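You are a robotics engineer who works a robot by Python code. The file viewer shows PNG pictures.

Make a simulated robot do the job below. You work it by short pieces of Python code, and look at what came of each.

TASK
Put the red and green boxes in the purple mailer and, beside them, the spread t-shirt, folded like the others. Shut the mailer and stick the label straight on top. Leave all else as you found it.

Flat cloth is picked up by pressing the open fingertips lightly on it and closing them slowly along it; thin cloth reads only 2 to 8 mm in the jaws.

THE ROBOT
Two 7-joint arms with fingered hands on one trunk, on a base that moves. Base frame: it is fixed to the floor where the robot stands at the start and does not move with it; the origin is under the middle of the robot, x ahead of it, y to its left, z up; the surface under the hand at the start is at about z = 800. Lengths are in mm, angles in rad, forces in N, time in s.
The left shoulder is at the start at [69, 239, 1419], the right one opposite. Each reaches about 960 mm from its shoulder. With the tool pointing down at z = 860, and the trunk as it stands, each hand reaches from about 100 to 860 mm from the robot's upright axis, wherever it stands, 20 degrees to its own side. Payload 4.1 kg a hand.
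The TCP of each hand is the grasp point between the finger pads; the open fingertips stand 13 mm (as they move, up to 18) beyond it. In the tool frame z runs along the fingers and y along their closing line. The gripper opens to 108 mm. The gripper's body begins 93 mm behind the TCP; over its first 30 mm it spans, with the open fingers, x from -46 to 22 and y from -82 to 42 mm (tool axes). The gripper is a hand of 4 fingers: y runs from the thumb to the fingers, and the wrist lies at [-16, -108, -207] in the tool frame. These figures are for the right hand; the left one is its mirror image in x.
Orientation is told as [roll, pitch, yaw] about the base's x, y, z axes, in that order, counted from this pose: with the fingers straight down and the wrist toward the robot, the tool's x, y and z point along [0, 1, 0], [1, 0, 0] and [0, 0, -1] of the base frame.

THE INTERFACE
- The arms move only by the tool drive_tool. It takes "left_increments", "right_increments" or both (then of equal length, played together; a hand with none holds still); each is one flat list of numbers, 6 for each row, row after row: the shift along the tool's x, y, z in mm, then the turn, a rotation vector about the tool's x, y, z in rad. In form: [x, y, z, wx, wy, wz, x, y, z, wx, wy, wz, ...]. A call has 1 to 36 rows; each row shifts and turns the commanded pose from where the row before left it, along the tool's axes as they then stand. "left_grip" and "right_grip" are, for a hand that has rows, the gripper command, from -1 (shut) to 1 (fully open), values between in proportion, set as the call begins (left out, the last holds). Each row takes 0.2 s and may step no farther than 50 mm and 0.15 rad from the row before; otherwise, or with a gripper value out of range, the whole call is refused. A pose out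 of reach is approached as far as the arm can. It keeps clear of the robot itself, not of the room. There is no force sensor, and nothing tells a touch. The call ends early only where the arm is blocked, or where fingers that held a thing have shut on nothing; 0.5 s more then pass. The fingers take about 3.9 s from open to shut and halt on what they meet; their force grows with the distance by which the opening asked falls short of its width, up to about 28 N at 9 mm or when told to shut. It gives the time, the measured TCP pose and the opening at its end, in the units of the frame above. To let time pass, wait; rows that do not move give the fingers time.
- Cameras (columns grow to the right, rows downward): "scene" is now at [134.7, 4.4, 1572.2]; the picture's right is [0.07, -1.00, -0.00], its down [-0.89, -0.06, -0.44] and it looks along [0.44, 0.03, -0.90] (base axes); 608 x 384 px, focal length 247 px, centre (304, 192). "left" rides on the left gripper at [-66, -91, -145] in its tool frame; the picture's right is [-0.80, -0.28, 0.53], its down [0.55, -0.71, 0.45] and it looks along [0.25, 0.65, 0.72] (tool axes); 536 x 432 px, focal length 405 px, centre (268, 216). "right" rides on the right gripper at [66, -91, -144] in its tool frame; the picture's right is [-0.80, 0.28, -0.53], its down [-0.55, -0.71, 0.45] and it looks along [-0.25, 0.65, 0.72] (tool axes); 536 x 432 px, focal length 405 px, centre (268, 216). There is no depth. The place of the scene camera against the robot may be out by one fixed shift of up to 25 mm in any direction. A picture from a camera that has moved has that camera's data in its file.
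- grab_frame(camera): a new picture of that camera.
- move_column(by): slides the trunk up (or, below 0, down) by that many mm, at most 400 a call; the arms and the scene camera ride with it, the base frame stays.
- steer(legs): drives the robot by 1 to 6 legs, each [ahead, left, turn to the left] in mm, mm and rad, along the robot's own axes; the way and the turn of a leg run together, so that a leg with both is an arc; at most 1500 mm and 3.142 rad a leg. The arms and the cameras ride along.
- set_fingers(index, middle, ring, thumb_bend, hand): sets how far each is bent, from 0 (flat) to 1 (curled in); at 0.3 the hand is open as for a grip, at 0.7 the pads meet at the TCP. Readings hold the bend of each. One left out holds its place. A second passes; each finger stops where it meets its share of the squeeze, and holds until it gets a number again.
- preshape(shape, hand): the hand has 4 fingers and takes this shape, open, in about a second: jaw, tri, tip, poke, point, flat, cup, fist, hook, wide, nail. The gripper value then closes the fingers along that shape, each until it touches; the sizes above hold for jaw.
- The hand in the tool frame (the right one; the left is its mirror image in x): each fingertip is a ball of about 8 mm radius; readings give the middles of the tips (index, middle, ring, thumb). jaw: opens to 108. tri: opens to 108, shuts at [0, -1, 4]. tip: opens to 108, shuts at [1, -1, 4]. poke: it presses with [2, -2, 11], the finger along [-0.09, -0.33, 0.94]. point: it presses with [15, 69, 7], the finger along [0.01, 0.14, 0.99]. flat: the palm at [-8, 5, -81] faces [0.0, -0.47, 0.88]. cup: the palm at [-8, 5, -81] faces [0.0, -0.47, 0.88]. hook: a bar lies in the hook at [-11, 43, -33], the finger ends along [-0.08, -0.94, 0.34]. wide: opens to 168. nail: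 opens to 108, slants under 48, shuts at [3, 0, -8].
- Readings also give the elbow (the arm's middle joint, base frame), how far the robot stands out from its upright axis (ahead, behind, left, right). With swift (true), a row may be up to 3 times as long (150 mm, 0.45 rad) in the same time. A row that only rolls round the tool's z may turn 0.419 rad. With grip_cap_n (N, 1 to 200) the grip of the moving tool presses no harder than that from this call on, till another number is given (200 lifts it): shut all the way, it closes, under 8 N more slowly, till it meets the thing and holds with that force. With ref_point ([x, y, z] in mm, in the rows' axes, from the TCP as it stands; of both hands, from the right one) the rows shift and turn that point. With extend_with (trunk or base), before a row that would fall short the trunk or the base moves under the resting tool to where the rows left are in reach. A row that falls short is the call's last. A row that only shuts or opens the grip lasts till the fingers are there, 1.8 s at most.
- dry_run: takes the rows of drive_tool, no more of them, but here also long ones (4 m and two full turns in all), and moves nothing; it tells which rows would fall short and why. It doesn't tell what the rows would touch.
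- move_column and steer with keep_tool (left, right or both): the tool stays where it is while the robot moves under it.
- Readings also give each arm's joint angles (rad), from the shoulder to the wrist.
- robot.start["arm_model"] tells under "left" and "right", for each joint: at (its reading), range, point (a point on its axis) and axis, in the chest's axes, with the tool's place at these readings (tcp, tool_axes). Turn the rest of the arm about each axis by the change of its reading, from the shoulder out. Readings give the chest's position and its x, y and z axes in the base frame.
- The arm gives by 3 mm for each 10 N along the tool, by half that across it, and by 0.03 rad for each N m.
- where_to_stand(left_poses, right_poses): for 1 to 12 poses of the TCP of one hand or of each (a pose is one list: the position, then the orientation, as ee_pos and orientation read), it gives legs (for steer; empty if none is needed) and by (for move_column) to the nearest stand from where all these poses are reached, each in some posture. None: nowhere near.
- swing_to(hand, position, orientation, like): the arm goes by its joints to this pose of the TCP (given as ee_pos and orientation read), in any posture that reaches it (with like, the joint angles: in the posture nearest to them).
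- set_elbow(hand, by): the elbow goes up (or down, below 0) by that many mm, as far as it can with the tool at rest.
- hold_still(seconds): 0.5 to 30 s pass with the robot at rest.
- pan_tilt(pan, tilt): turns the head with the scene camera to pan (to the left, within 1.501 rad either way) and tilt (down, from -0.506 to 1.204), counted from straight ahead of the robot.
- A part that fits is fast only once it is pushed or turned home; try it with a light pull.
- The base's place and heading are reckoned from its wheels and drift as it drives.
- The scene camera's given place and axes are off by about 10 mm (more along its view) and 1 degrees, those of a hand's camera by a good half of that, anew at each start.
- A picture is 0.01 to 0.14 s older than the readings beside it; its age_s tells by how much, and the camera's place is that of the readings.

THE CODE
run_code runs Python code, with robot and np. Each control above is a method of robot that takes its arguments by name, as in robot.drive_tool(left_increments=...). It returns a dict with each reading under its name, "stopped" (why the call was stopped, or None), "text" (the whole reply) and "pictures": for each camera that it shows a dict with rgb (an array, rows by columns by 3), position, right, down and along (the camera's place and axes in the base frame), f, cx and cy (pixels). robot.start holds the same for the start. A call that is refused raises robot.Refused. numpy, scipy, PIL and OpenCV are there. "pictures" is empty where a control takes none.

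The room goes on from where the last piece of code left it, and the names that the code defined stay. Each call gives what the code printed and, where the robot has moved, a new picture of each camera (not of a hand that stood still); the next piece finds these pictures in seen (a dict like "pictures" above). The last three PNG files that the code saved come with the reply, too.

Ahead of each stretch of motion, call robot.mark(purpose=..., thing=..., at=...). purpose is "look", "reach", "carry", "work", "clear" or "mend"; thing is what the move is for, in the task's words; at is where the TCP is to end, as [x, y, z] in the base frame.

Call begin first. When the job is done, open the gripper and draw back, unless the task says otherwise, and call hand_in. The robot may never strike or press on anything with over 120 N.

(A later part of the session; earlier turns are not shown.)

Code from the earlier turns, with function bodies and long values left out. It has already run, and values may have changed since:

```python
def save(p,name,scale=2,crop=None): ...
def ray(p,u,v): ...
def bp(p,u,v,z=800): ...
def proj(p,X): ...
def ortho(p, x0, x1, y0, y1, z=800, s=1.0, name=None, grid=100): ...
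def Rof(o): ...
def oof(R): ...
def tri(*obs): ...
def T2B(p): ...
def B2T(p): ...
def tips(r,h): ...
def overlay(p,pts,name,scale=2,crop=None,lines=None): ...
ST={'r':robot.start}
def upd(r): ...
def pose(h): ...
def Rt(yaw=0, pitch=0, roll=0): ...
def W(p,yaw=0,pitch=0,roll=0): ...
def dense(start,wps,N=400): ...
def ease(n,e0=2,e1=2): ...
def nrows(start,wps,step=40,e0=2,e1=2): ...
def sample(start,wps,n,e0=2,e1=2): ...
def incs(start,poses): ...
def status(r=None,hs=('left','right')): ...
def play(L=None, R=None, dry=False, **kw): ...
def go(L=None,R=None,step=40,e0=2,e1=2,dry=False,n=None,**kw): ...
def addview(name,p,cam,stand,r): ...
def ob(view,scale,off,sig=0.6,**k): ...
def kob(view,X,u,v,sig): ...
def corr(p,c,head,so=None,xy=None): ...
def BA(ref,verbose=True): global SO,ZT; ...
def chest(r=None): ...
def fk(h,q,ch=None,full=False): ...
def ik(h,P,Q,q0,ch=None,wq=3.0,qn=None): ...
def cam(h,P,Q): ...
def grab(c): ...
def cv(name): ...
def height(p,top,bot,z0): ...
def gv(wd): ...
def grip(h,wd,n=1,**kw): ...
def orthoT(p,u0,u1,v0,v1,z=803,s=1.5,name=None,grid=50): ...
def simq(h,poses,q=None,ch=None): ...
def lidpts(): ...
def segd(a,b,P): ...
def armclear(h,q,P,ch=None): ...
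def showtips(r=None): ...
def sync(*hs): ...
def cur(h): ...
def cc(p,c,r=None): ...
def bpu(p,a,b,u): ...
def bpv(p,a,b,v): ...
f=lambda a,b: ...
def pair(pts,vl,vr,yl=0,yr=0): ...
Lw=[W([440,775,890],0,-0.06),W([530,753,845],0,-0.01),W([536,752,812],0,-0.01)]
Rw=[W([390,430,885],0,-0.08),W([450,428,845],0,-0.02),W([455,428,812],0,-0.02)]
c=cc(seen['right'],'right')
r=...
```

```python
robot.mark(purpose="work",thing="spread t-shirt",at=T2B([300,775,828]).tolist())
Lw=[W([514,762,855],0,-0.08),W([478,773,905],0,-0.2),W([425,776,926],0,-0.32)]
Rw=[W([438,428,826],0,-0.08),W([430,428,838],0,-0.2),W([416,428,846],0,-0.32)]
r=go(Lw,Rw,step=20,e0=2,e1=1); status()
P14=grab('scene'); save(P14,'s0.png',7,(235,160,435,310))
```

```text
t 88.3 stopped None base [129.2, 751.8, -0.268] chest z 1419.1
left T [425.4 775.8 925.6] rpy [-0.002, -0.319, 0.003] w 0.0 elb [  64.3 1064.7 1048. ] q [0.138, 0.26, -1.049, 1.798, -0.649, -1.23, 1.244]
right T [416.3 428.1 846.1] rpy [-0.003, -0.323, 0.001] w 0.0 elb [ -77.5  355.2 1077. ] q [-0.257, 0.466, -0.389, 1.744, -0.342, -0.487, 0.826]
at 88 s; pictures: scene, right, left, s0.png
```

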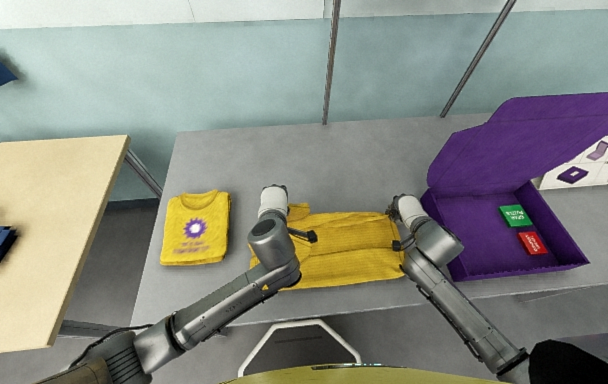

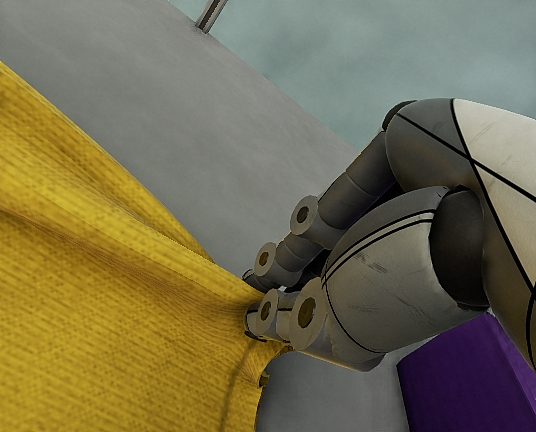

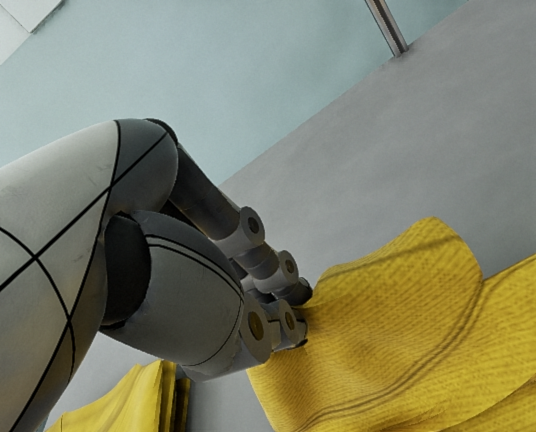

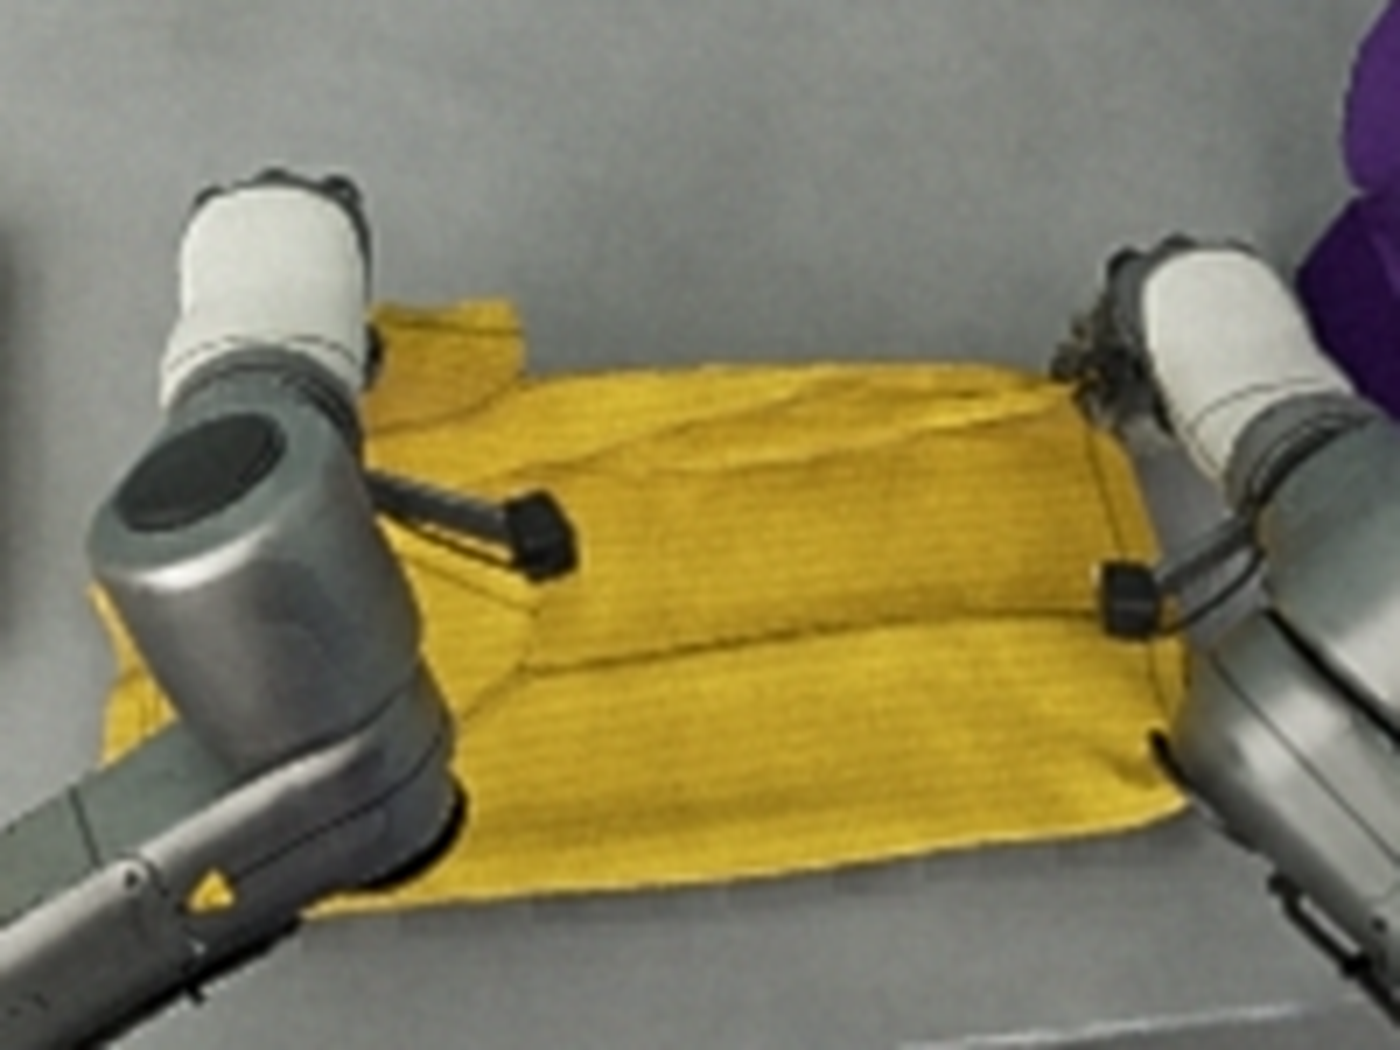

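```python
Lw=[W([362,780,902],0,-0.45),W([312,780,855],0,-0.55),W([298,780,838],0,-0.58)]
Rw=[W([398,425,848],0,-0.45),W([384,425,840],0,-0.55),W([378,425,834],0,-0.58)]
r=go(Lw,Rw,step=20,e0=1,e1=2); status()
P15=grab('scene'); orthoT(cc(P15,'scene'),150,600,330,980,810,2,'s0.png');
```

```text
t 91.5 stopped None base [129.2, 751.8, -0.268] chest z 1419.3
left T [298.4 780.2 837.3] rpy [-0.005, -0.574, 0.001] w 0.0 elb [ -30.  1090.5 1048. ] q [-0.084, 0.332, -1.237, 1.52, -1.325, -1.121, 1.854]
right T [378.8 425.1 834.2] rpy [-0.007, -0.579, 0.005] w 0.0 elb [-135.2  473.1 1060. ] q [-0.412, 0.134, -0.084, 1.599, -0.59, 0.042, 0.696]
at 92 s; pictures: scene, right, left, s0.png
```

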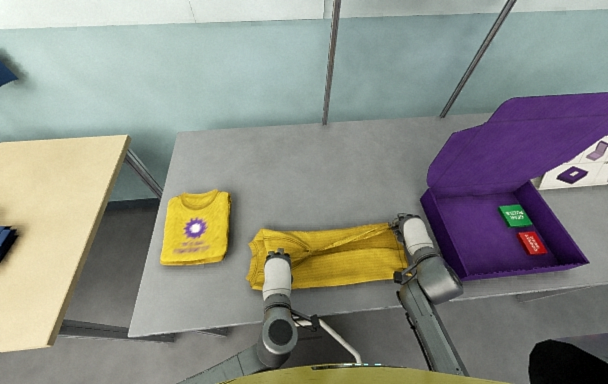

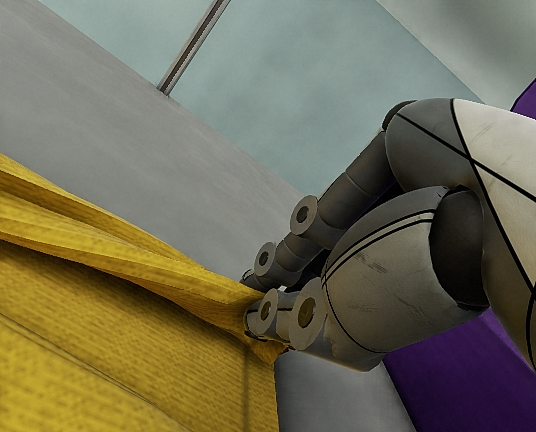

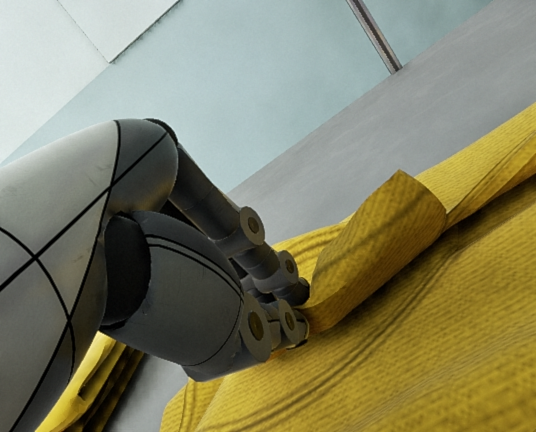

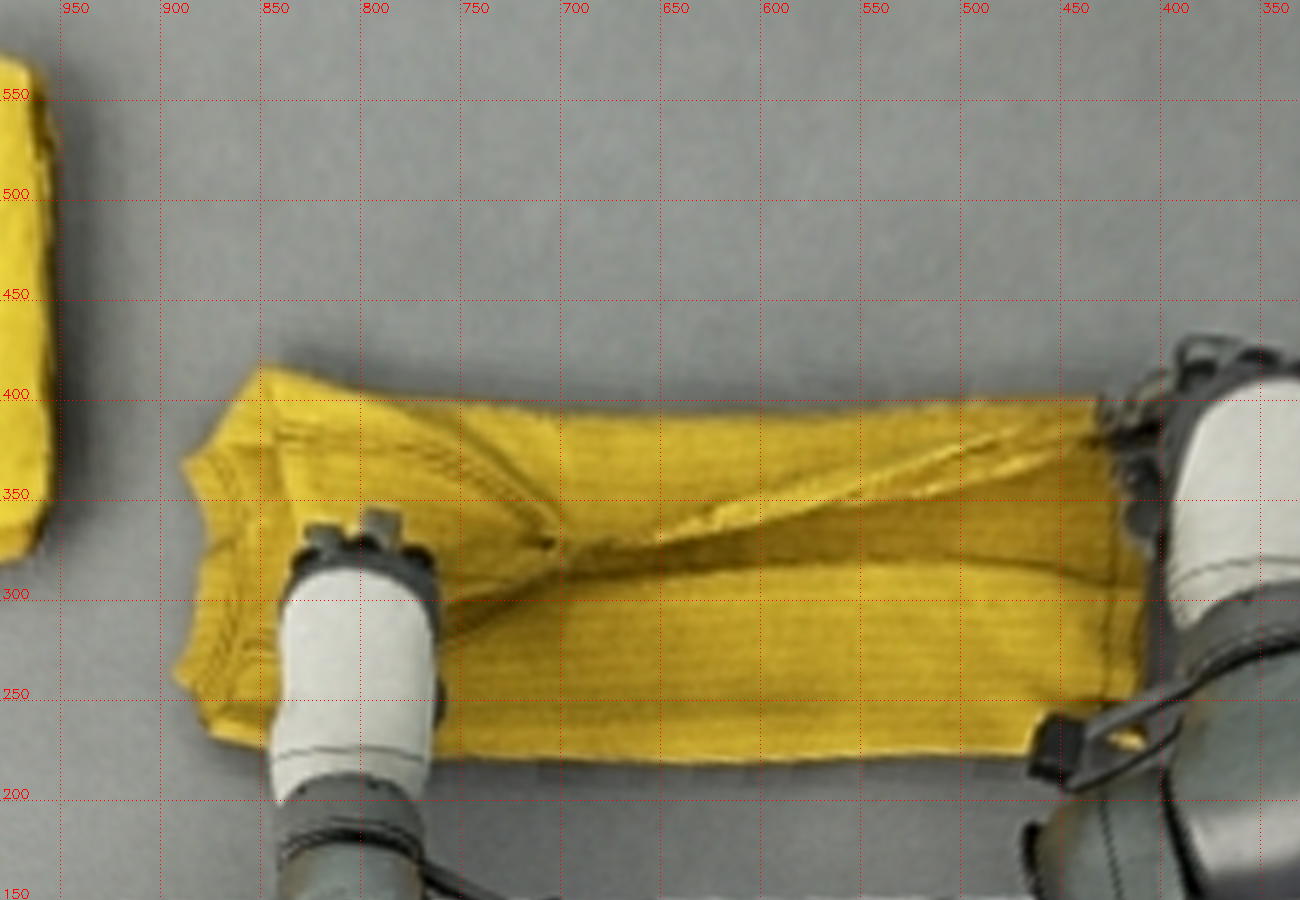

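```python
robot.mark(purpose="clear",thing="spread t-shirt",at=T2B([260,778,900]).tolist())
r=go([W([309,778,838],0,-0.58)],[W([386,426,835],0,-0.58)],n=3,e0=0,e1=0)
r=grip(['left','right'],36)
P16=grab('scene'); orthoT(cc(P16,'scene'),150,500,330,980,810,2,'s1.png');
Lw=[W([262,778,843],0,-0.55),W([240,778,870],0,-0.45),W([235,778,915],0,-0.3)]
Rw=[W([338,426,841],0,-0.55),W([316,426,870],0,-0.45),W([311,420,915],0,-0.3)]
r=go(Lw,Rw,step=20,e0=2,e1=1); status()
P17=grab('scene'); orthoT(cc(P17,'scene'),150,500,330,980,810,2,'s0.png');
```

```text
t 96.7 stopped None base [129.2, 751.8, -0.268] chest z 1419.7
left T [236.  778.1 915. ] rpy [0.0, -0.302, -0.002] w 36.0 elb [ -89.1 1086.6 1056. ] q [-0.232, 0.328, -1.236, 1.974, -1.007, -1.262, 1.321]
right T [311.4 419.4 914.9] rpy [0.002, -0.302, -0.001] w 37.4 elb [-171.6  312.6 1137. ] q [-0.52, 0.623, -0.394, 2.101, -0.382, -0.586, 0.908]
at 97 s; pictures: scene, right, left, s1.png, s0.png
```

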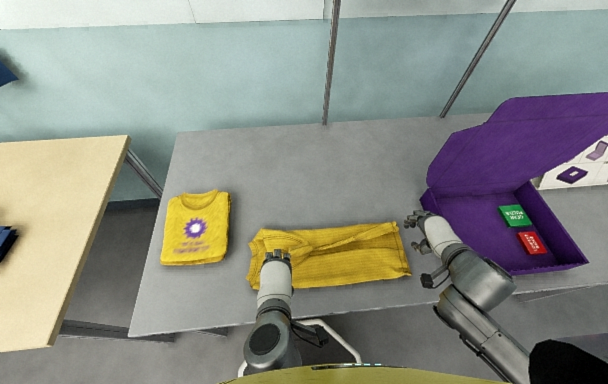

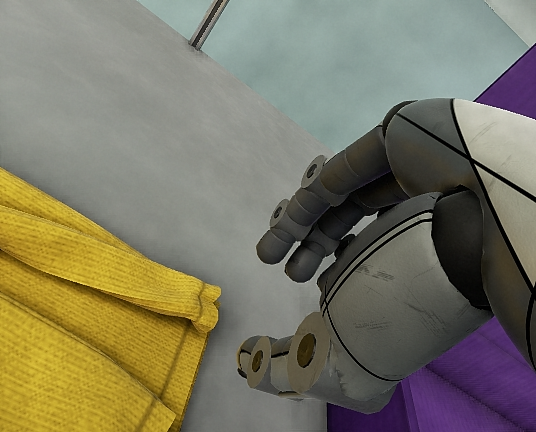

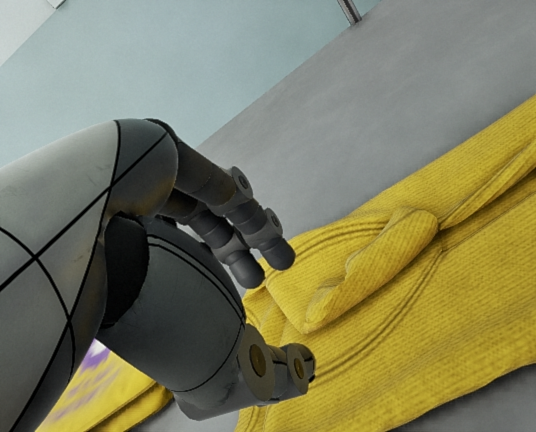

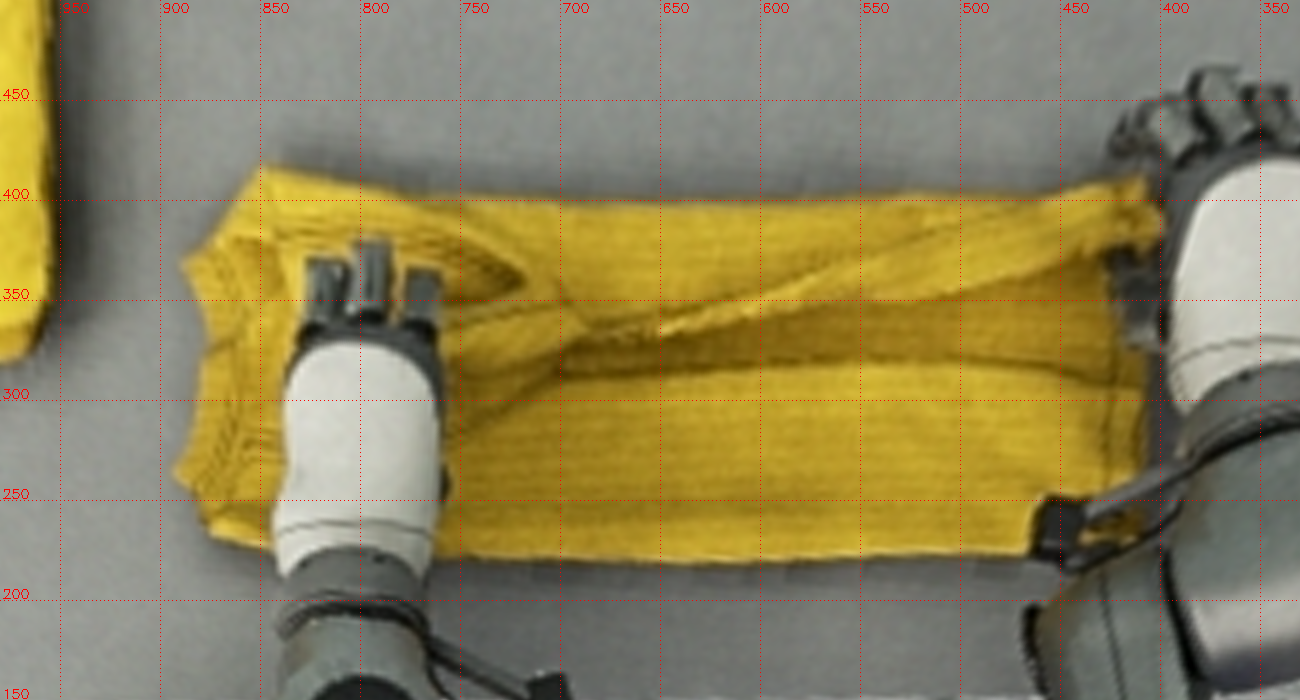

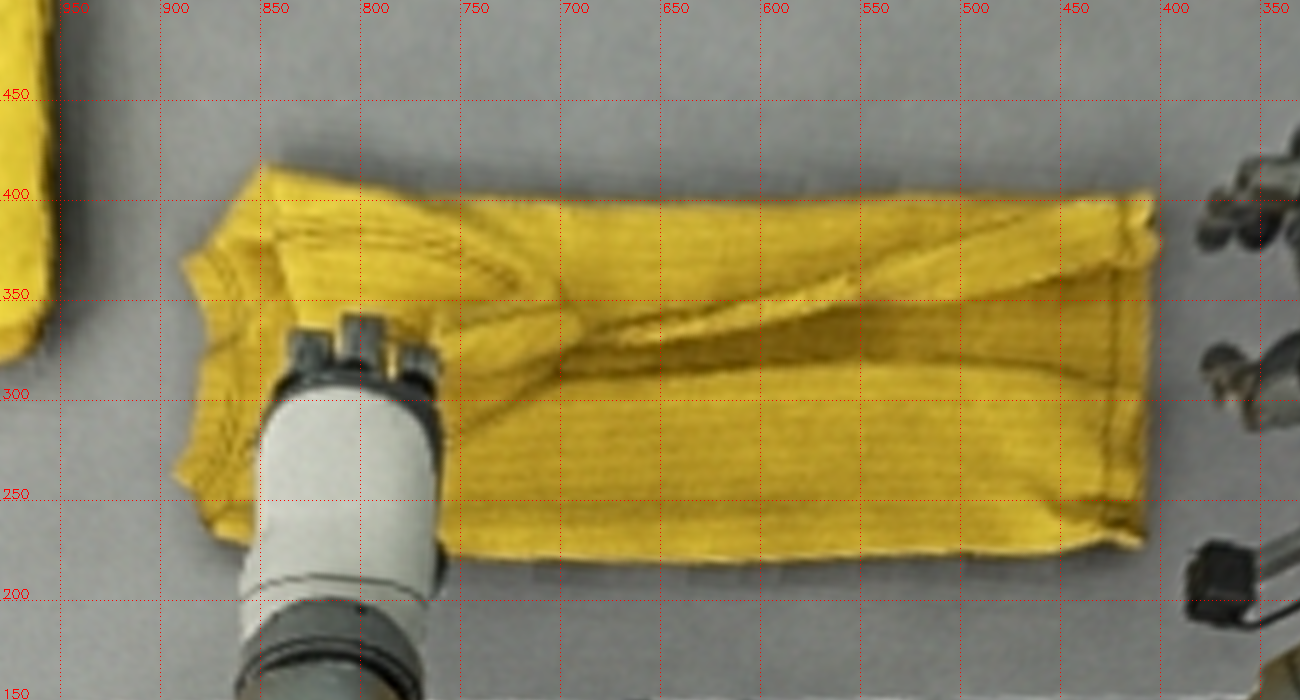

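```python
PL17=seen['left'];PR17=seen['right'];r17=ST['r']
save(PL17,'s0.png',5,(220,80,536,432))
save(PR17,'s1.png',5,(0,140,260,432))
save(P17,'s2.png',9,(240,205,420,300))
```

```text
at 97 s; pictures: s0.png, s1.png, s2.png
```

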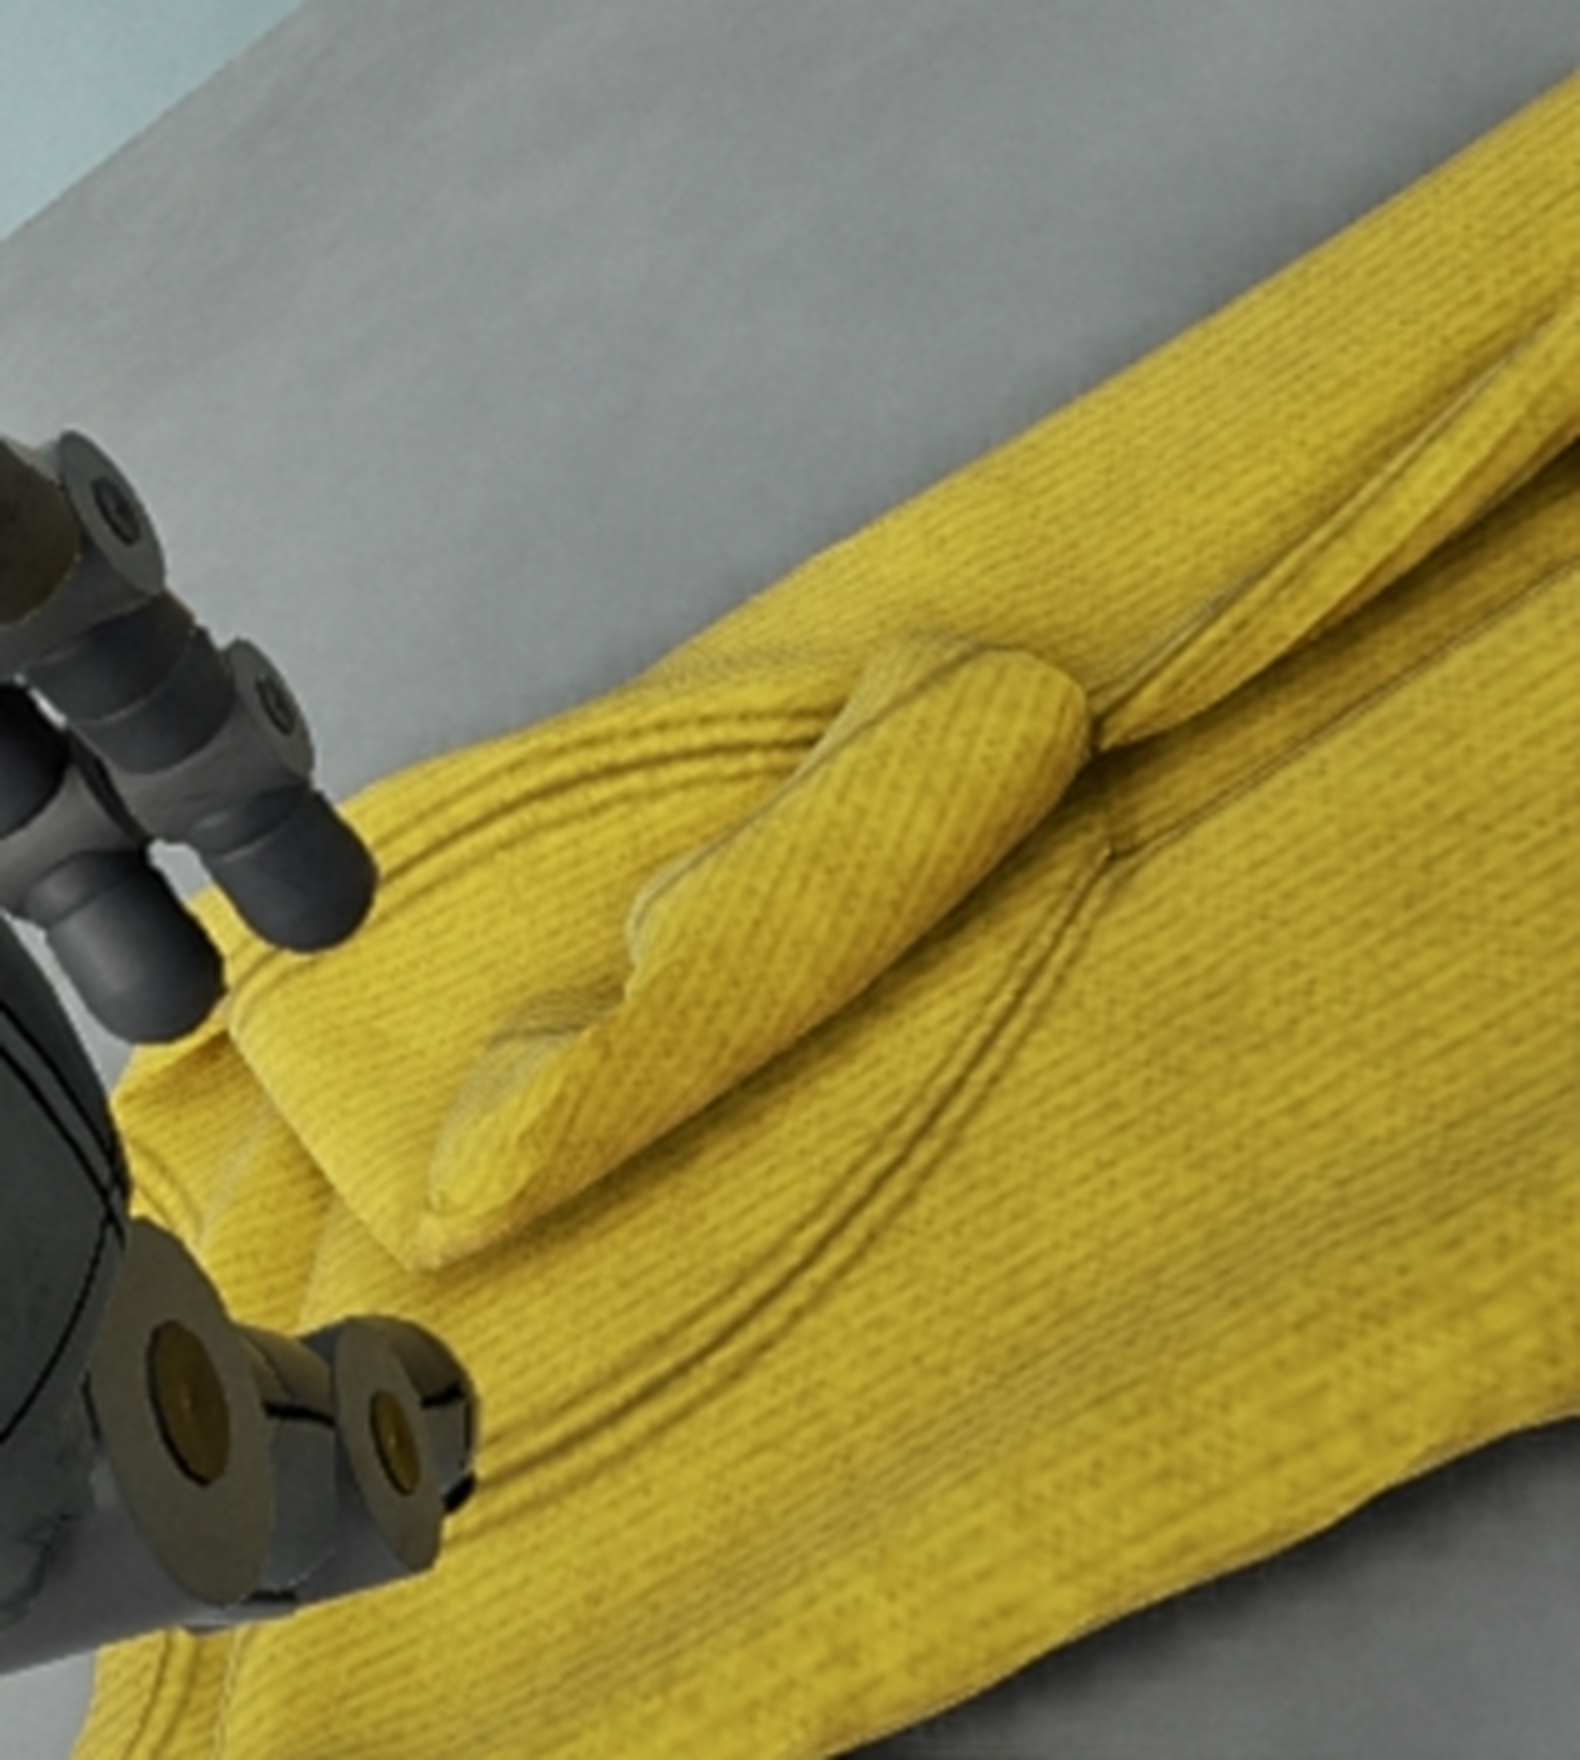

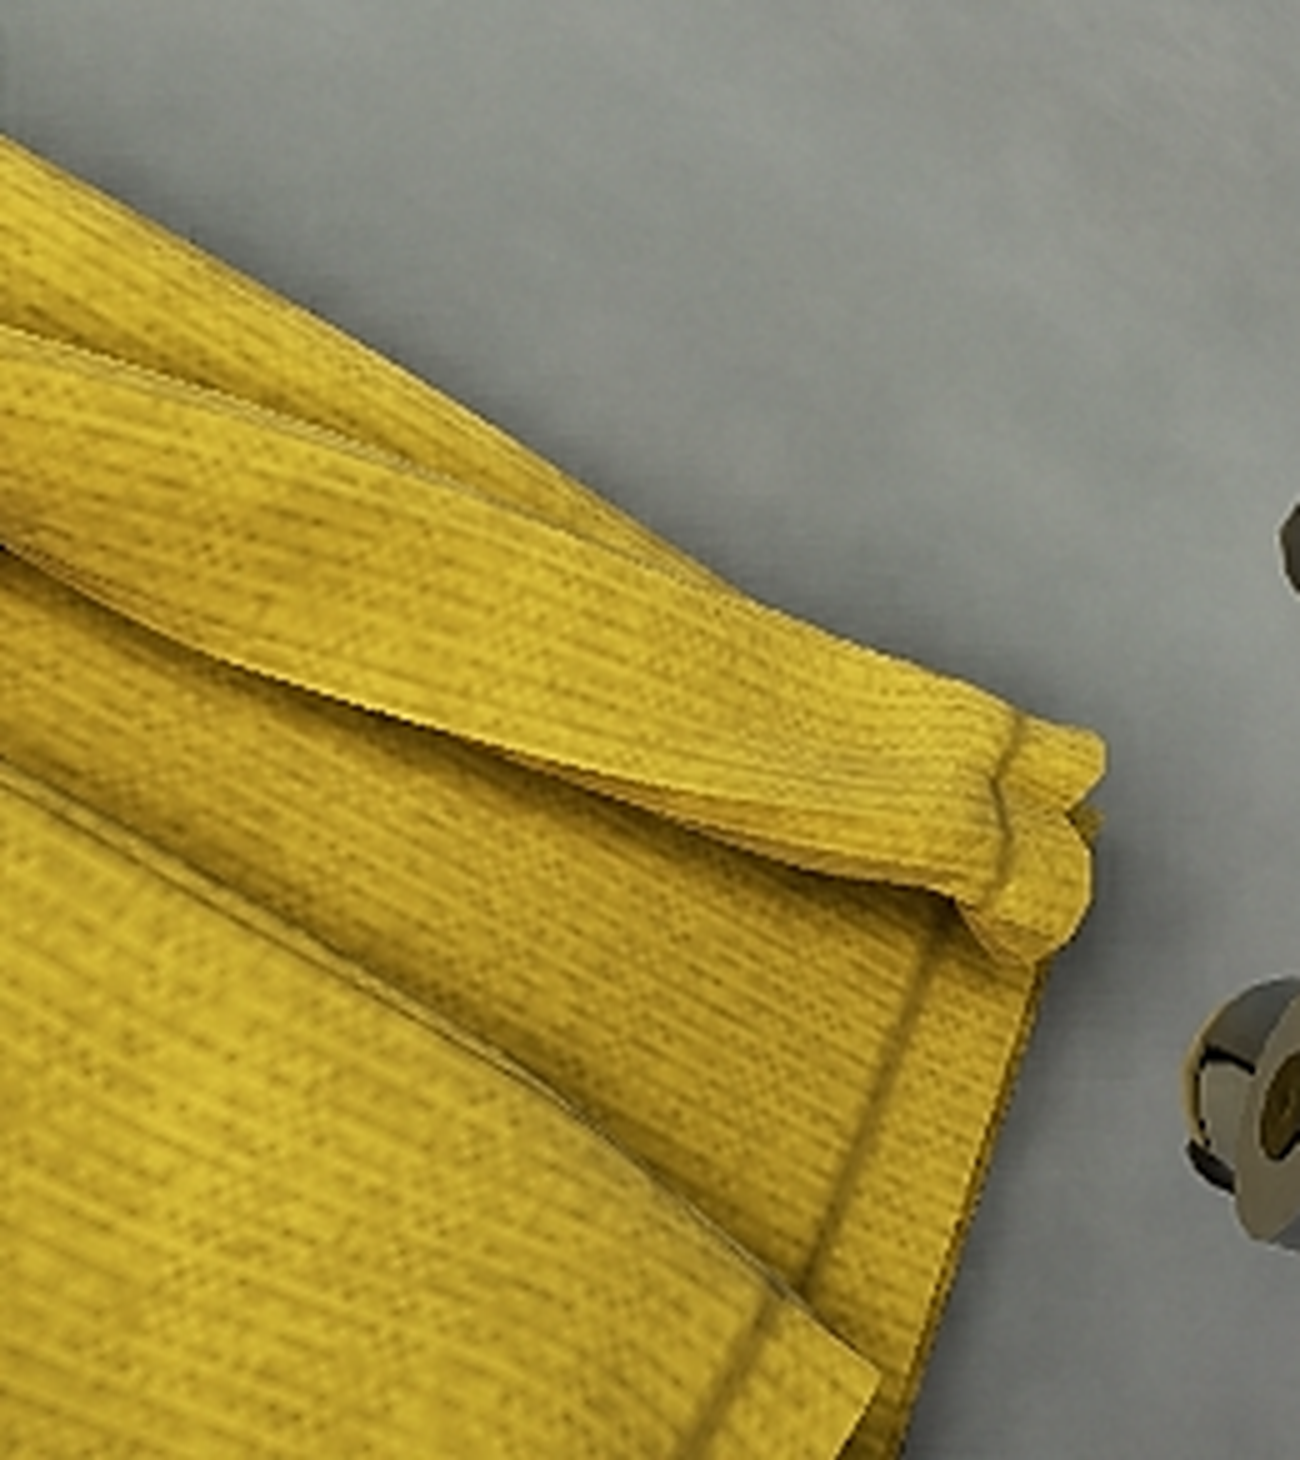

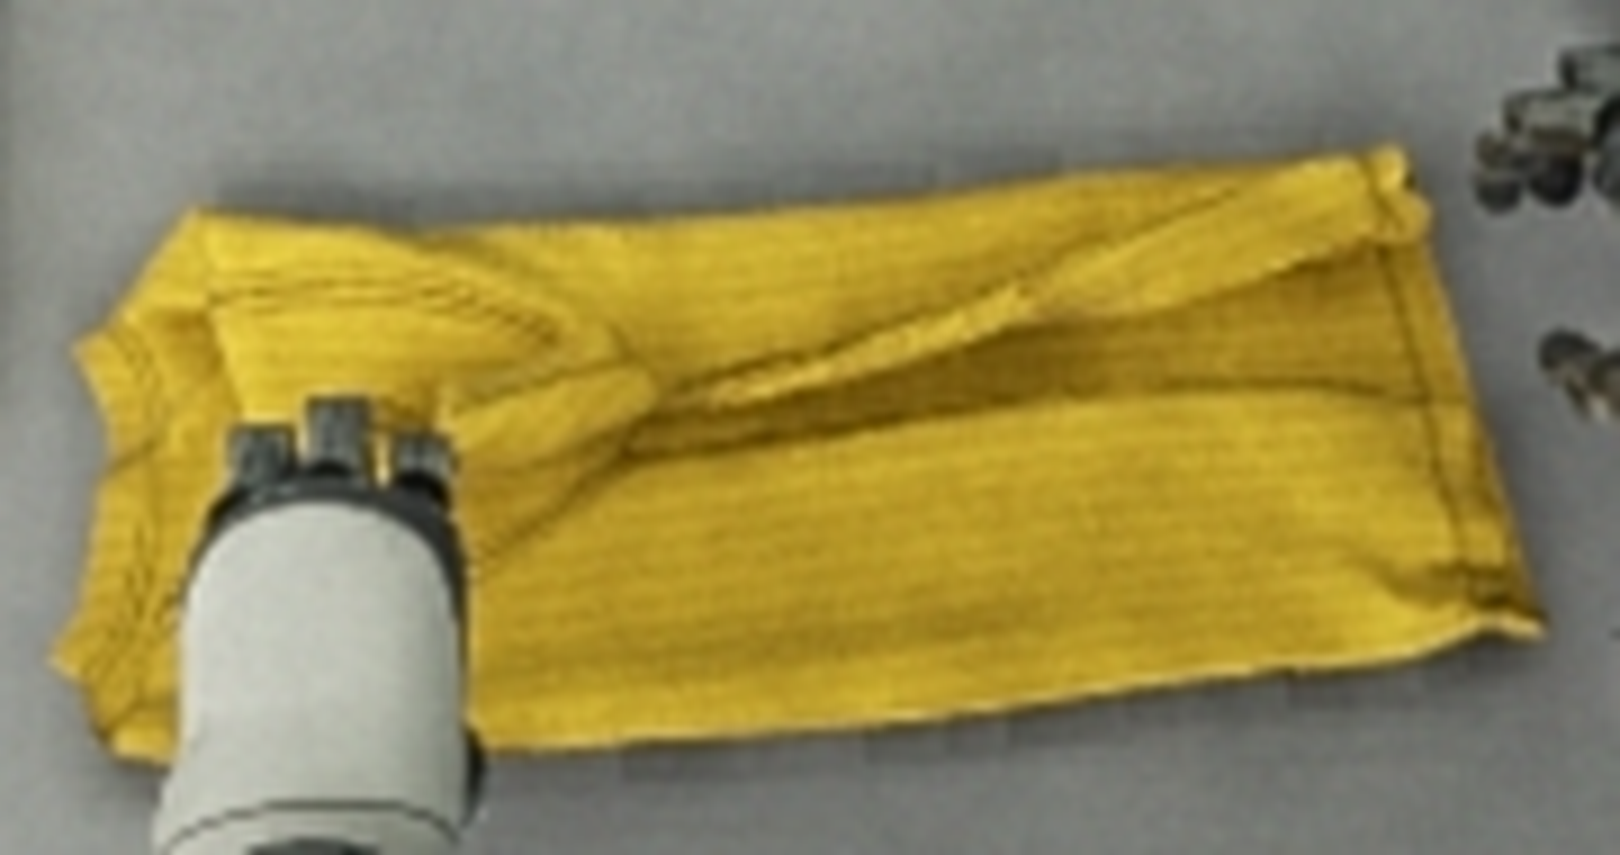

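```python
cs,cl,cr=cc(P17,'scene',r17),cc(PL17,'left',r17),cc(PR17,'right',r17)
fs=lambda a,b:(cs,a/9+240,b/9+205); fl=lambda a,b:(cl,a/5+220,b/5+80); fr=lambda a,b:(cr,a/5,b/5+140)
for n,o in dict(rollend=(fl(1085,700),fs(662,388)),slcorner=(fl(915,635),fs(625,330)),notch=(fl(630,900),fs(440,385)),pit1=(fl(1110,853),fs(625,452)),pit2=(fl(1098,745),fs(672,398)),seam=(fl(235,990),fs(210,298)),hemtop=(fr(1100,735),fs(1400,148)),curl=(fr(1035,960),fs(1420,237)),flap1=(fr(880,1372),fs(1476,408)),stitch=(fr(955,903),fs(1382,242))).items():
    X,e=tri(*o); print(n,B2T(X),e)
print(B2T(bp(*fl(432,1268),812)),B2T(bp(*fl(432,1268),820)))
```

```text
rollend [334.2 688.7 814.9] [2.1, 0.5]
slcorner [350.6 701.5 828.8] [3.9, 0.9]
notch [339.1 762.3 823.7] [0.9, 0.2]
pit1 [316.7 700.6 803.9] [1.3, 0.3]
pit2 [332.7 687.8 807.8] [6.1, 1.4]
seam [381.1 839.4 817.4] [2.3, 0.7]
hemtop [394.4 413.5 829.1] [0.5, 0.1]
curl [366.9 407.9 812.5] [0.9, 0.2]
flap1 [298.2 415.2 826. ] [1.1, 0.2]
stitch [365.1 423.1 816. ] [1.8, 0.4]
[306.3 814.3 812. ] [298.9 810.6 820. ]
at 97 s; pictures: none, as the robot has not moved
```

```python
sync()
def Wt(p,off,yaw=0,pitch=0,roll=0):
    # pose such that the tool-frame point off is at table point p
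    R=Rt(yaw,pitch,roll); return (T2B(p)-R@np.array(off,float),R)
fo=[0,43,4]
robot.mark(purpose="work",thing="spread t-shirt",at=Wt([268,722,822],fo,0.2,0.2)[0].tolist())
Lw=[Wt([355,750,875],fo,0.15,0.05),Wt([376,746,829],fo,0.2,0.2)]
Rw=[Wt([405,460,875],fo,0.1,0.05),Wt([418,466,826],fo,0.12,0.2)]
r=go(Lw,Rw,step=26,e0=1,e1=2,left_grip=gv(70),right_grip=gv(70)); status()
Lw=[Wt([340,739,824],fo,0.2,0.2),Wt([305,732,822],fo,0.2,0.2)]
Rw=[Wt([388,463,825],fo,0.12,0.2),Wt([360,459,823],fo,0.12,0.2)]
r=go(Lw,Rw,step=14,e0=1,e1=0); status(); showtips()
P18=grab('scene'); orthoT(cc(P18,'scene'),150,500,330,980,810,2,'s0.png');
```

```text
t 99.4 stopped None base [129.2, 751.8, -0.268] chest z 1419.1
left T [335.9 737.5 840.5] rpy [-0.002, 0.197, 0.205] w 70.9 elb [  37.4  985.7 1038. ] q [0.066, 0.049, -0.981, 1.676, -0.339, -1.504, 1.203]
right T [376.5 461.4 838.4] rpy [-0.007, 0.197, 0.122] w 69.5 elb [  22.3  271.8 1124. ] q [0.007, 0.744, -0.709, 1.918, 0.243, -1.068, 0.745]
t 101.8 stopped None base [129.2, 751.8, -0.268] chest z 1419.2
left T [264.1 723.1 834.7] rpy [-0.002, 0.197, 0.204] w 70.9 elb [ -15.   987.8 1036. ] q [-0.061, 0.056, -1.091, 1.735, -0.454, -1.518, 1.265]
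right T [318.5 454.5 835.3] rpy [-0.003, 0.204, 0.122] w 69.5 elb [ -27.9  262.  1132. ] q [-0.131, 0.777, -0.698, 2.011, 0.171, -1.044, 0.764]
left tips [[305.7, 722.5, 822.5], [302.2, 740.7, 821.9], [299.0, 758.2, 825.7], [221.8, 719.7, 839.5]] tool [[-9.0, 42.2, 4.0], [9.5, 42.6, 4.5], [27.3, 42.3, 0.7], [5.2, -42.2, 3.5]]
right tips [[357.7, 467.4, 822.2], [360.7, 448.3, 822.5], [362.9, 431.9, 827.1], [276.9, 444.0, 841.4]] tool [[8.0, 42.3, 4.6], [-11.3, 42.9, 4.2], [-27.9, 42.1, -0.3], [-5.4, -42.9, 2.7]]
at 102 s; pictures: scene, right, left, s0.png
```

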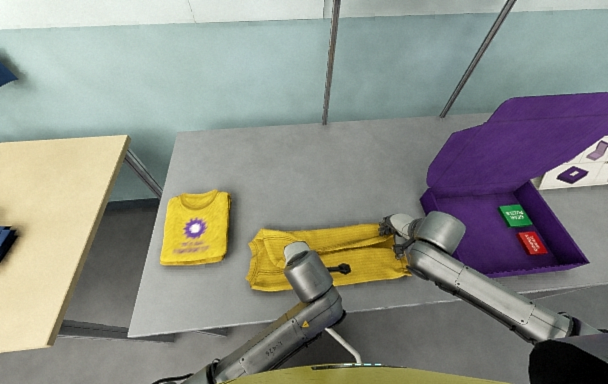

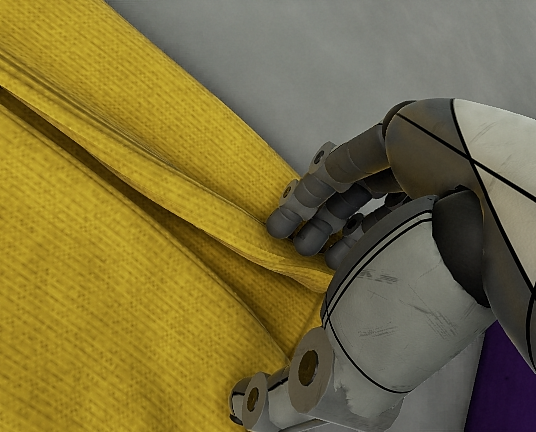

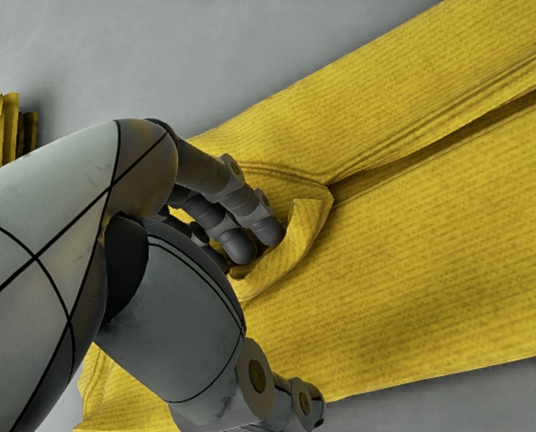

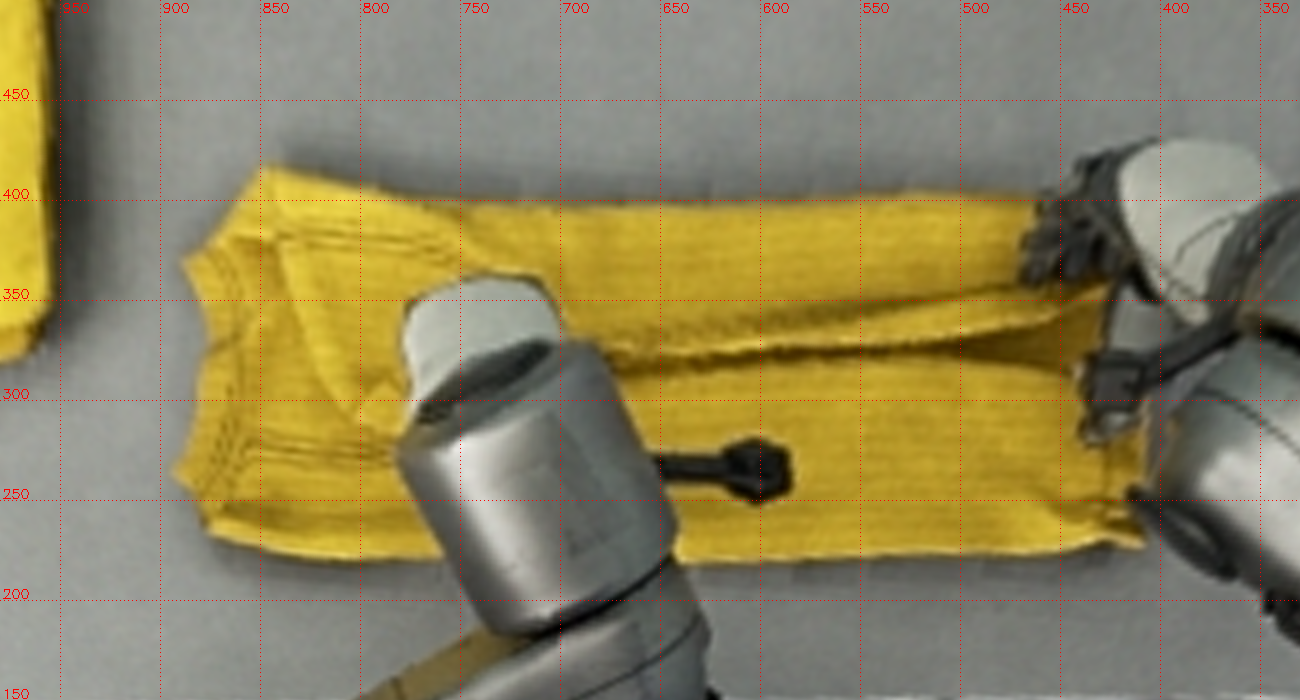

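```python
Lw=[Wt([275,728,819],fo,0.2,0.2),Wt([243,724,819],fo,0.2,0.2),Wt([232,715,850],fo,0.15,0.15),Wt([290,680,930],fo,-0.1,0.0)]
Rw=[Wt([340,457,820],fo,0.12,0.22),Wt([318,454,821],fo,0.12,0.24),Wt([310,450,852],fo,0.1,0.15),Wt([280,400,930],fo,0.1,0.0)]
r=go(Lw,Rw,step=17,e0=1,e1=1); status()
P19=grab('scene'); orthoT(cc(P19,'scene'),150,500,330,980,810,2,'s0.png');
```

```text
t 105.5 stopped None base [129.2, 751.8, -0.268] chest z 1419.3
left T [247.7 684.2 933.8] rpy [-0.004, 0.0, -0.1] w 71.3 elb [  -6.7  995.3 1035. ] q [-0.026, 0.08, -1.269, 1.967, -0.583, -1.583, 1.063]
right T [236.3 396.7 934.1] rpy [-0.005, 0.005, 0.099] w 69.5 elb [-157.8  217.8 1227. ] q [-0.567, 0.97, -0.459, 2.328, -0.035, -0.826, 0.862]
at 106 s; pictures: scene, right, left, s0.png
```

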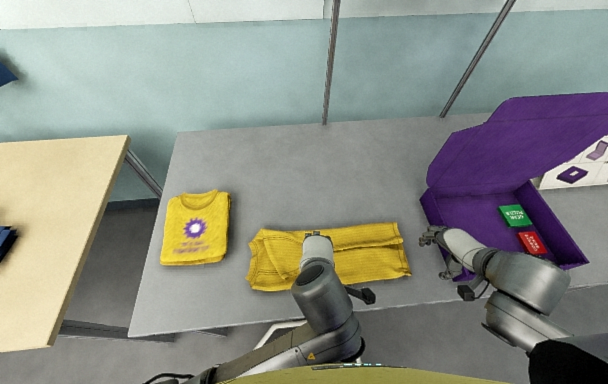

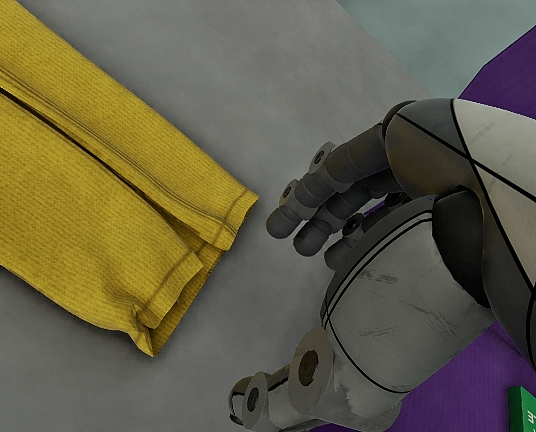

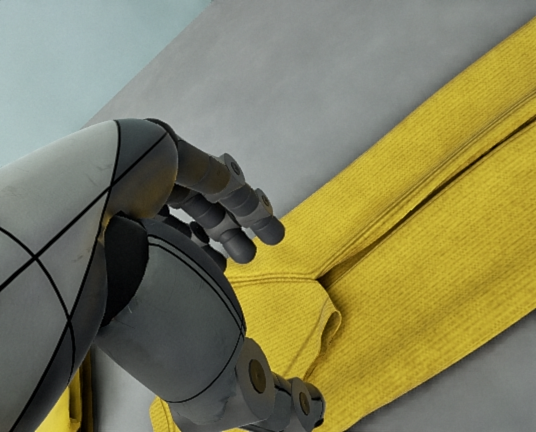

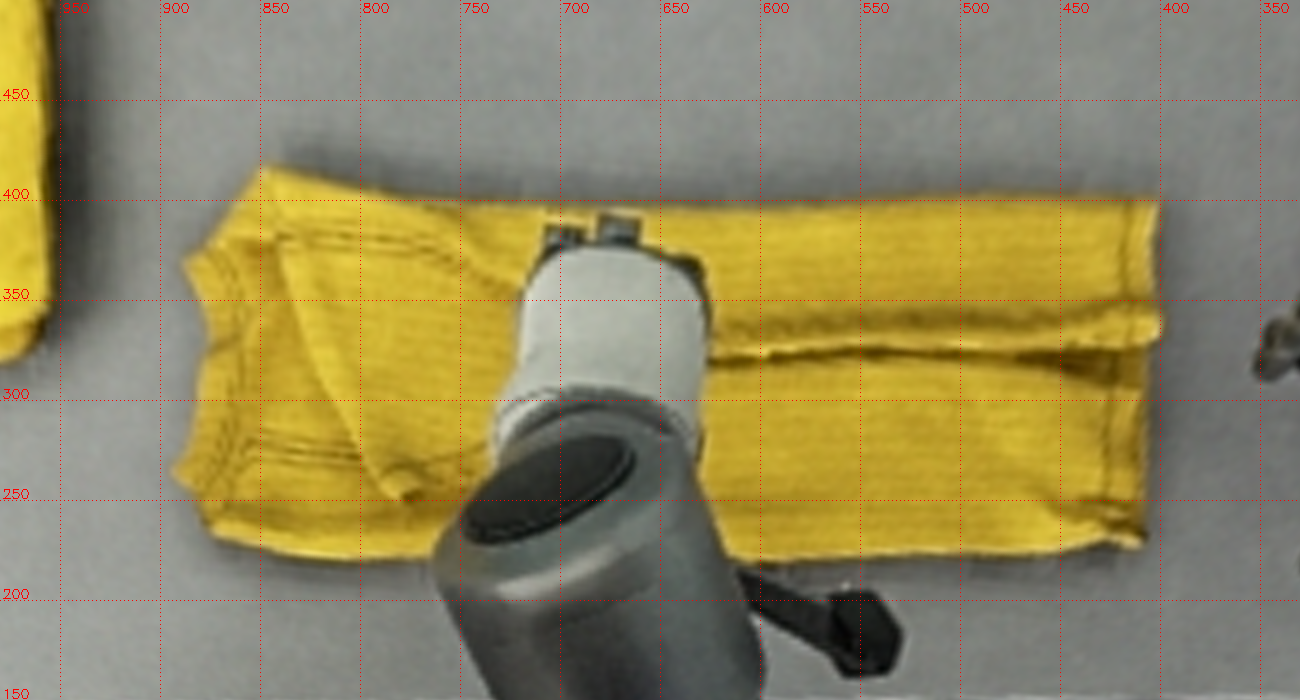

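```python
sync()
hp=np.pi/2
Rw=[W([295,435,880],1.25,-0.02),W([314,445,845],hp,-0.02),W([315,445,813],hp,-0.02)]
Lw=[W([295,682,890],-1.1,-0.45),W([310,668,850],-1.4,-0.6),W([312,664,823],-1.4,-0.6)]
rr=go(Lw,Rw,step=36,e0=1,e1=4,dry=True)
def simshow(h,wps,start=None,q=None,ch=None,every=3,step=36):
    start=start or cur(h); n=nrows(start,wps,step); s=sample(start,wps,n); o=simq(h,s,q,ch)
    for i,((q,e),p) in enumerate(zip(o,s)):
        if i%every==0 or i==n-1 or e>1:
            pts=fk(h,q,ch,full=True)[2]; print(h[0],B2T(p[0]),'e',round(e,1),'q',q.round(2).tolist(),'elb',B2T(pts[3]),'wr',B2T(pts[5]))
    return o[-1][0]
qr=simshow('right',Rw,every=6); ql=simshow('left',Lw,every=6)
Rw2=[W([315,520,935],hp,0.1),W([313,650,985],hp,0.35),W([311,760,930],hp,0.55),W([310,810,850],hp,0.7)]
simshow('right',Rw2,Rw[-1],qr);
```

```text
every row is in reach
left fingertips at the last pose, as now bent (base frame): [[464.0, 521.0, 844.0], [483.0, 519.0, 843.0], [500.0, 518.0, 847.0], [485.0, 590.0, 796.0]]
right fingertips at the last pose, as now bent (base frame): [[426.0, 387.0, 811.0], [444.0, 383.0, 811.0], [461.0, 378.0, 815.0], [416.0, 302.0, 810.0]]
r [238. 398. 934.] e 0.0 q [-0.55, 0.99, -0.47, 2.32, -0.01, -0.8, 0.84] elb [-151.8  210.4 1229.5] wr [ 133.8  368.3 1141.6]
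r [269.3 419.7 911.6] e 0.0 q [-0.15, 1.31, -0.87, 2.18, 0.35, -0.39, 0.42] elb [ -23.7  150.3 1296.6] wr [ 202.2  330.8 1117.7]
r [309.  442.6 862.1] e 0.0 q [0.99, 1.22, -2.17, 1.91, 0.77, 0.13, -0.07] elb [ 213.2  196.4 1366.5] wr [ 311.8  329.1 1066.9]
r [315. 445. 813.] e 0.0 q [1.01, 1.05, -2.31, 1.72, 0.73, 0.28, -0.06] elb [ 251.5  232.7 1335.1] wr [ 331.2  332.6 1017.8]
l [249.5 684.7 933.7] e 0.0 q [-0.01, 0.1, -1.27, 1.97, -0.56, -1.55, 1.05] elb [  -4.3 1001.2 1035.9] wr [ 141.7  718.2 1138.9]
l [278.9 686.  913.4] e 0.0 q [0.15, 0.45, -1.33, 1.99, -0.42, -0.85, 0.93] elb [  60.4 1129.9 1067.7] wr [ 175.9  815.2 1079.3]
l [309.3 669.2 854.5] e 0.0 q [0.34, 0.5, -1.36, 1.51, -0.33, 0.17, 0.76] elb [ 132.8 1143.5 1094.8] wr [286.  873.5 966.5]
l [312. 664. 823.] e 0.0 q [0.33, 0.44, -1.35, 1.37, -0.31, 0.28, 0.7] elb [ 128.7 1121.2 1083.7] wr [293.  870.  932.7]
r [315.1 449.  826. ] e 0.0 q [1.03, 1.08, -2.3, 1.77, 0.73, 0.23, -0.05] elb [ 250.6  228.7 1345.6] wr [ 331.3  338.7 1031.9]
r [315.1 496.7 913. ] e 0.0 q [1.16, 1.19, -2.22, 2.09, 0.7, -0.09, 0.04] elb [ 246.2  214.8 1399.4] wr [ 331.3  403.1 1127.1]
r [314.2 582.2 969.3] e 0.0 q [1.25, 1.06, -2.08, 2.29, 0.67, -0.52, 0.3] elb [ 290.8  254.8 1403. ] wr [ 330.4  523.4 1195.5]
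r [312.4 687.  977. ] e 0.0 q [1.36, 0.69, -2.01, 2.25, 0.82, -0.83, 0.53] elb [ 368.3  380.1 1386.1] wr [ 328.5  671.  1210.1]
r [310.7 774.5 914.6] e 0.0 q [1.35, 0.3, -1.99, 1.93, 1.01, -0.95, 0.55] elb [ 384.6  518.3 1335.7] wr [ 326.9  798.9 1147. ]
r [310. 810. 850.] e 0.0 q [1.27, 0.08, -2.03, 1.63, 1.13, -0.99, 0.46] elb [ 360.7  590.  1286.8] wr [ 326.2  860.6 1078.1]
at 106 s; pictures: scene
```

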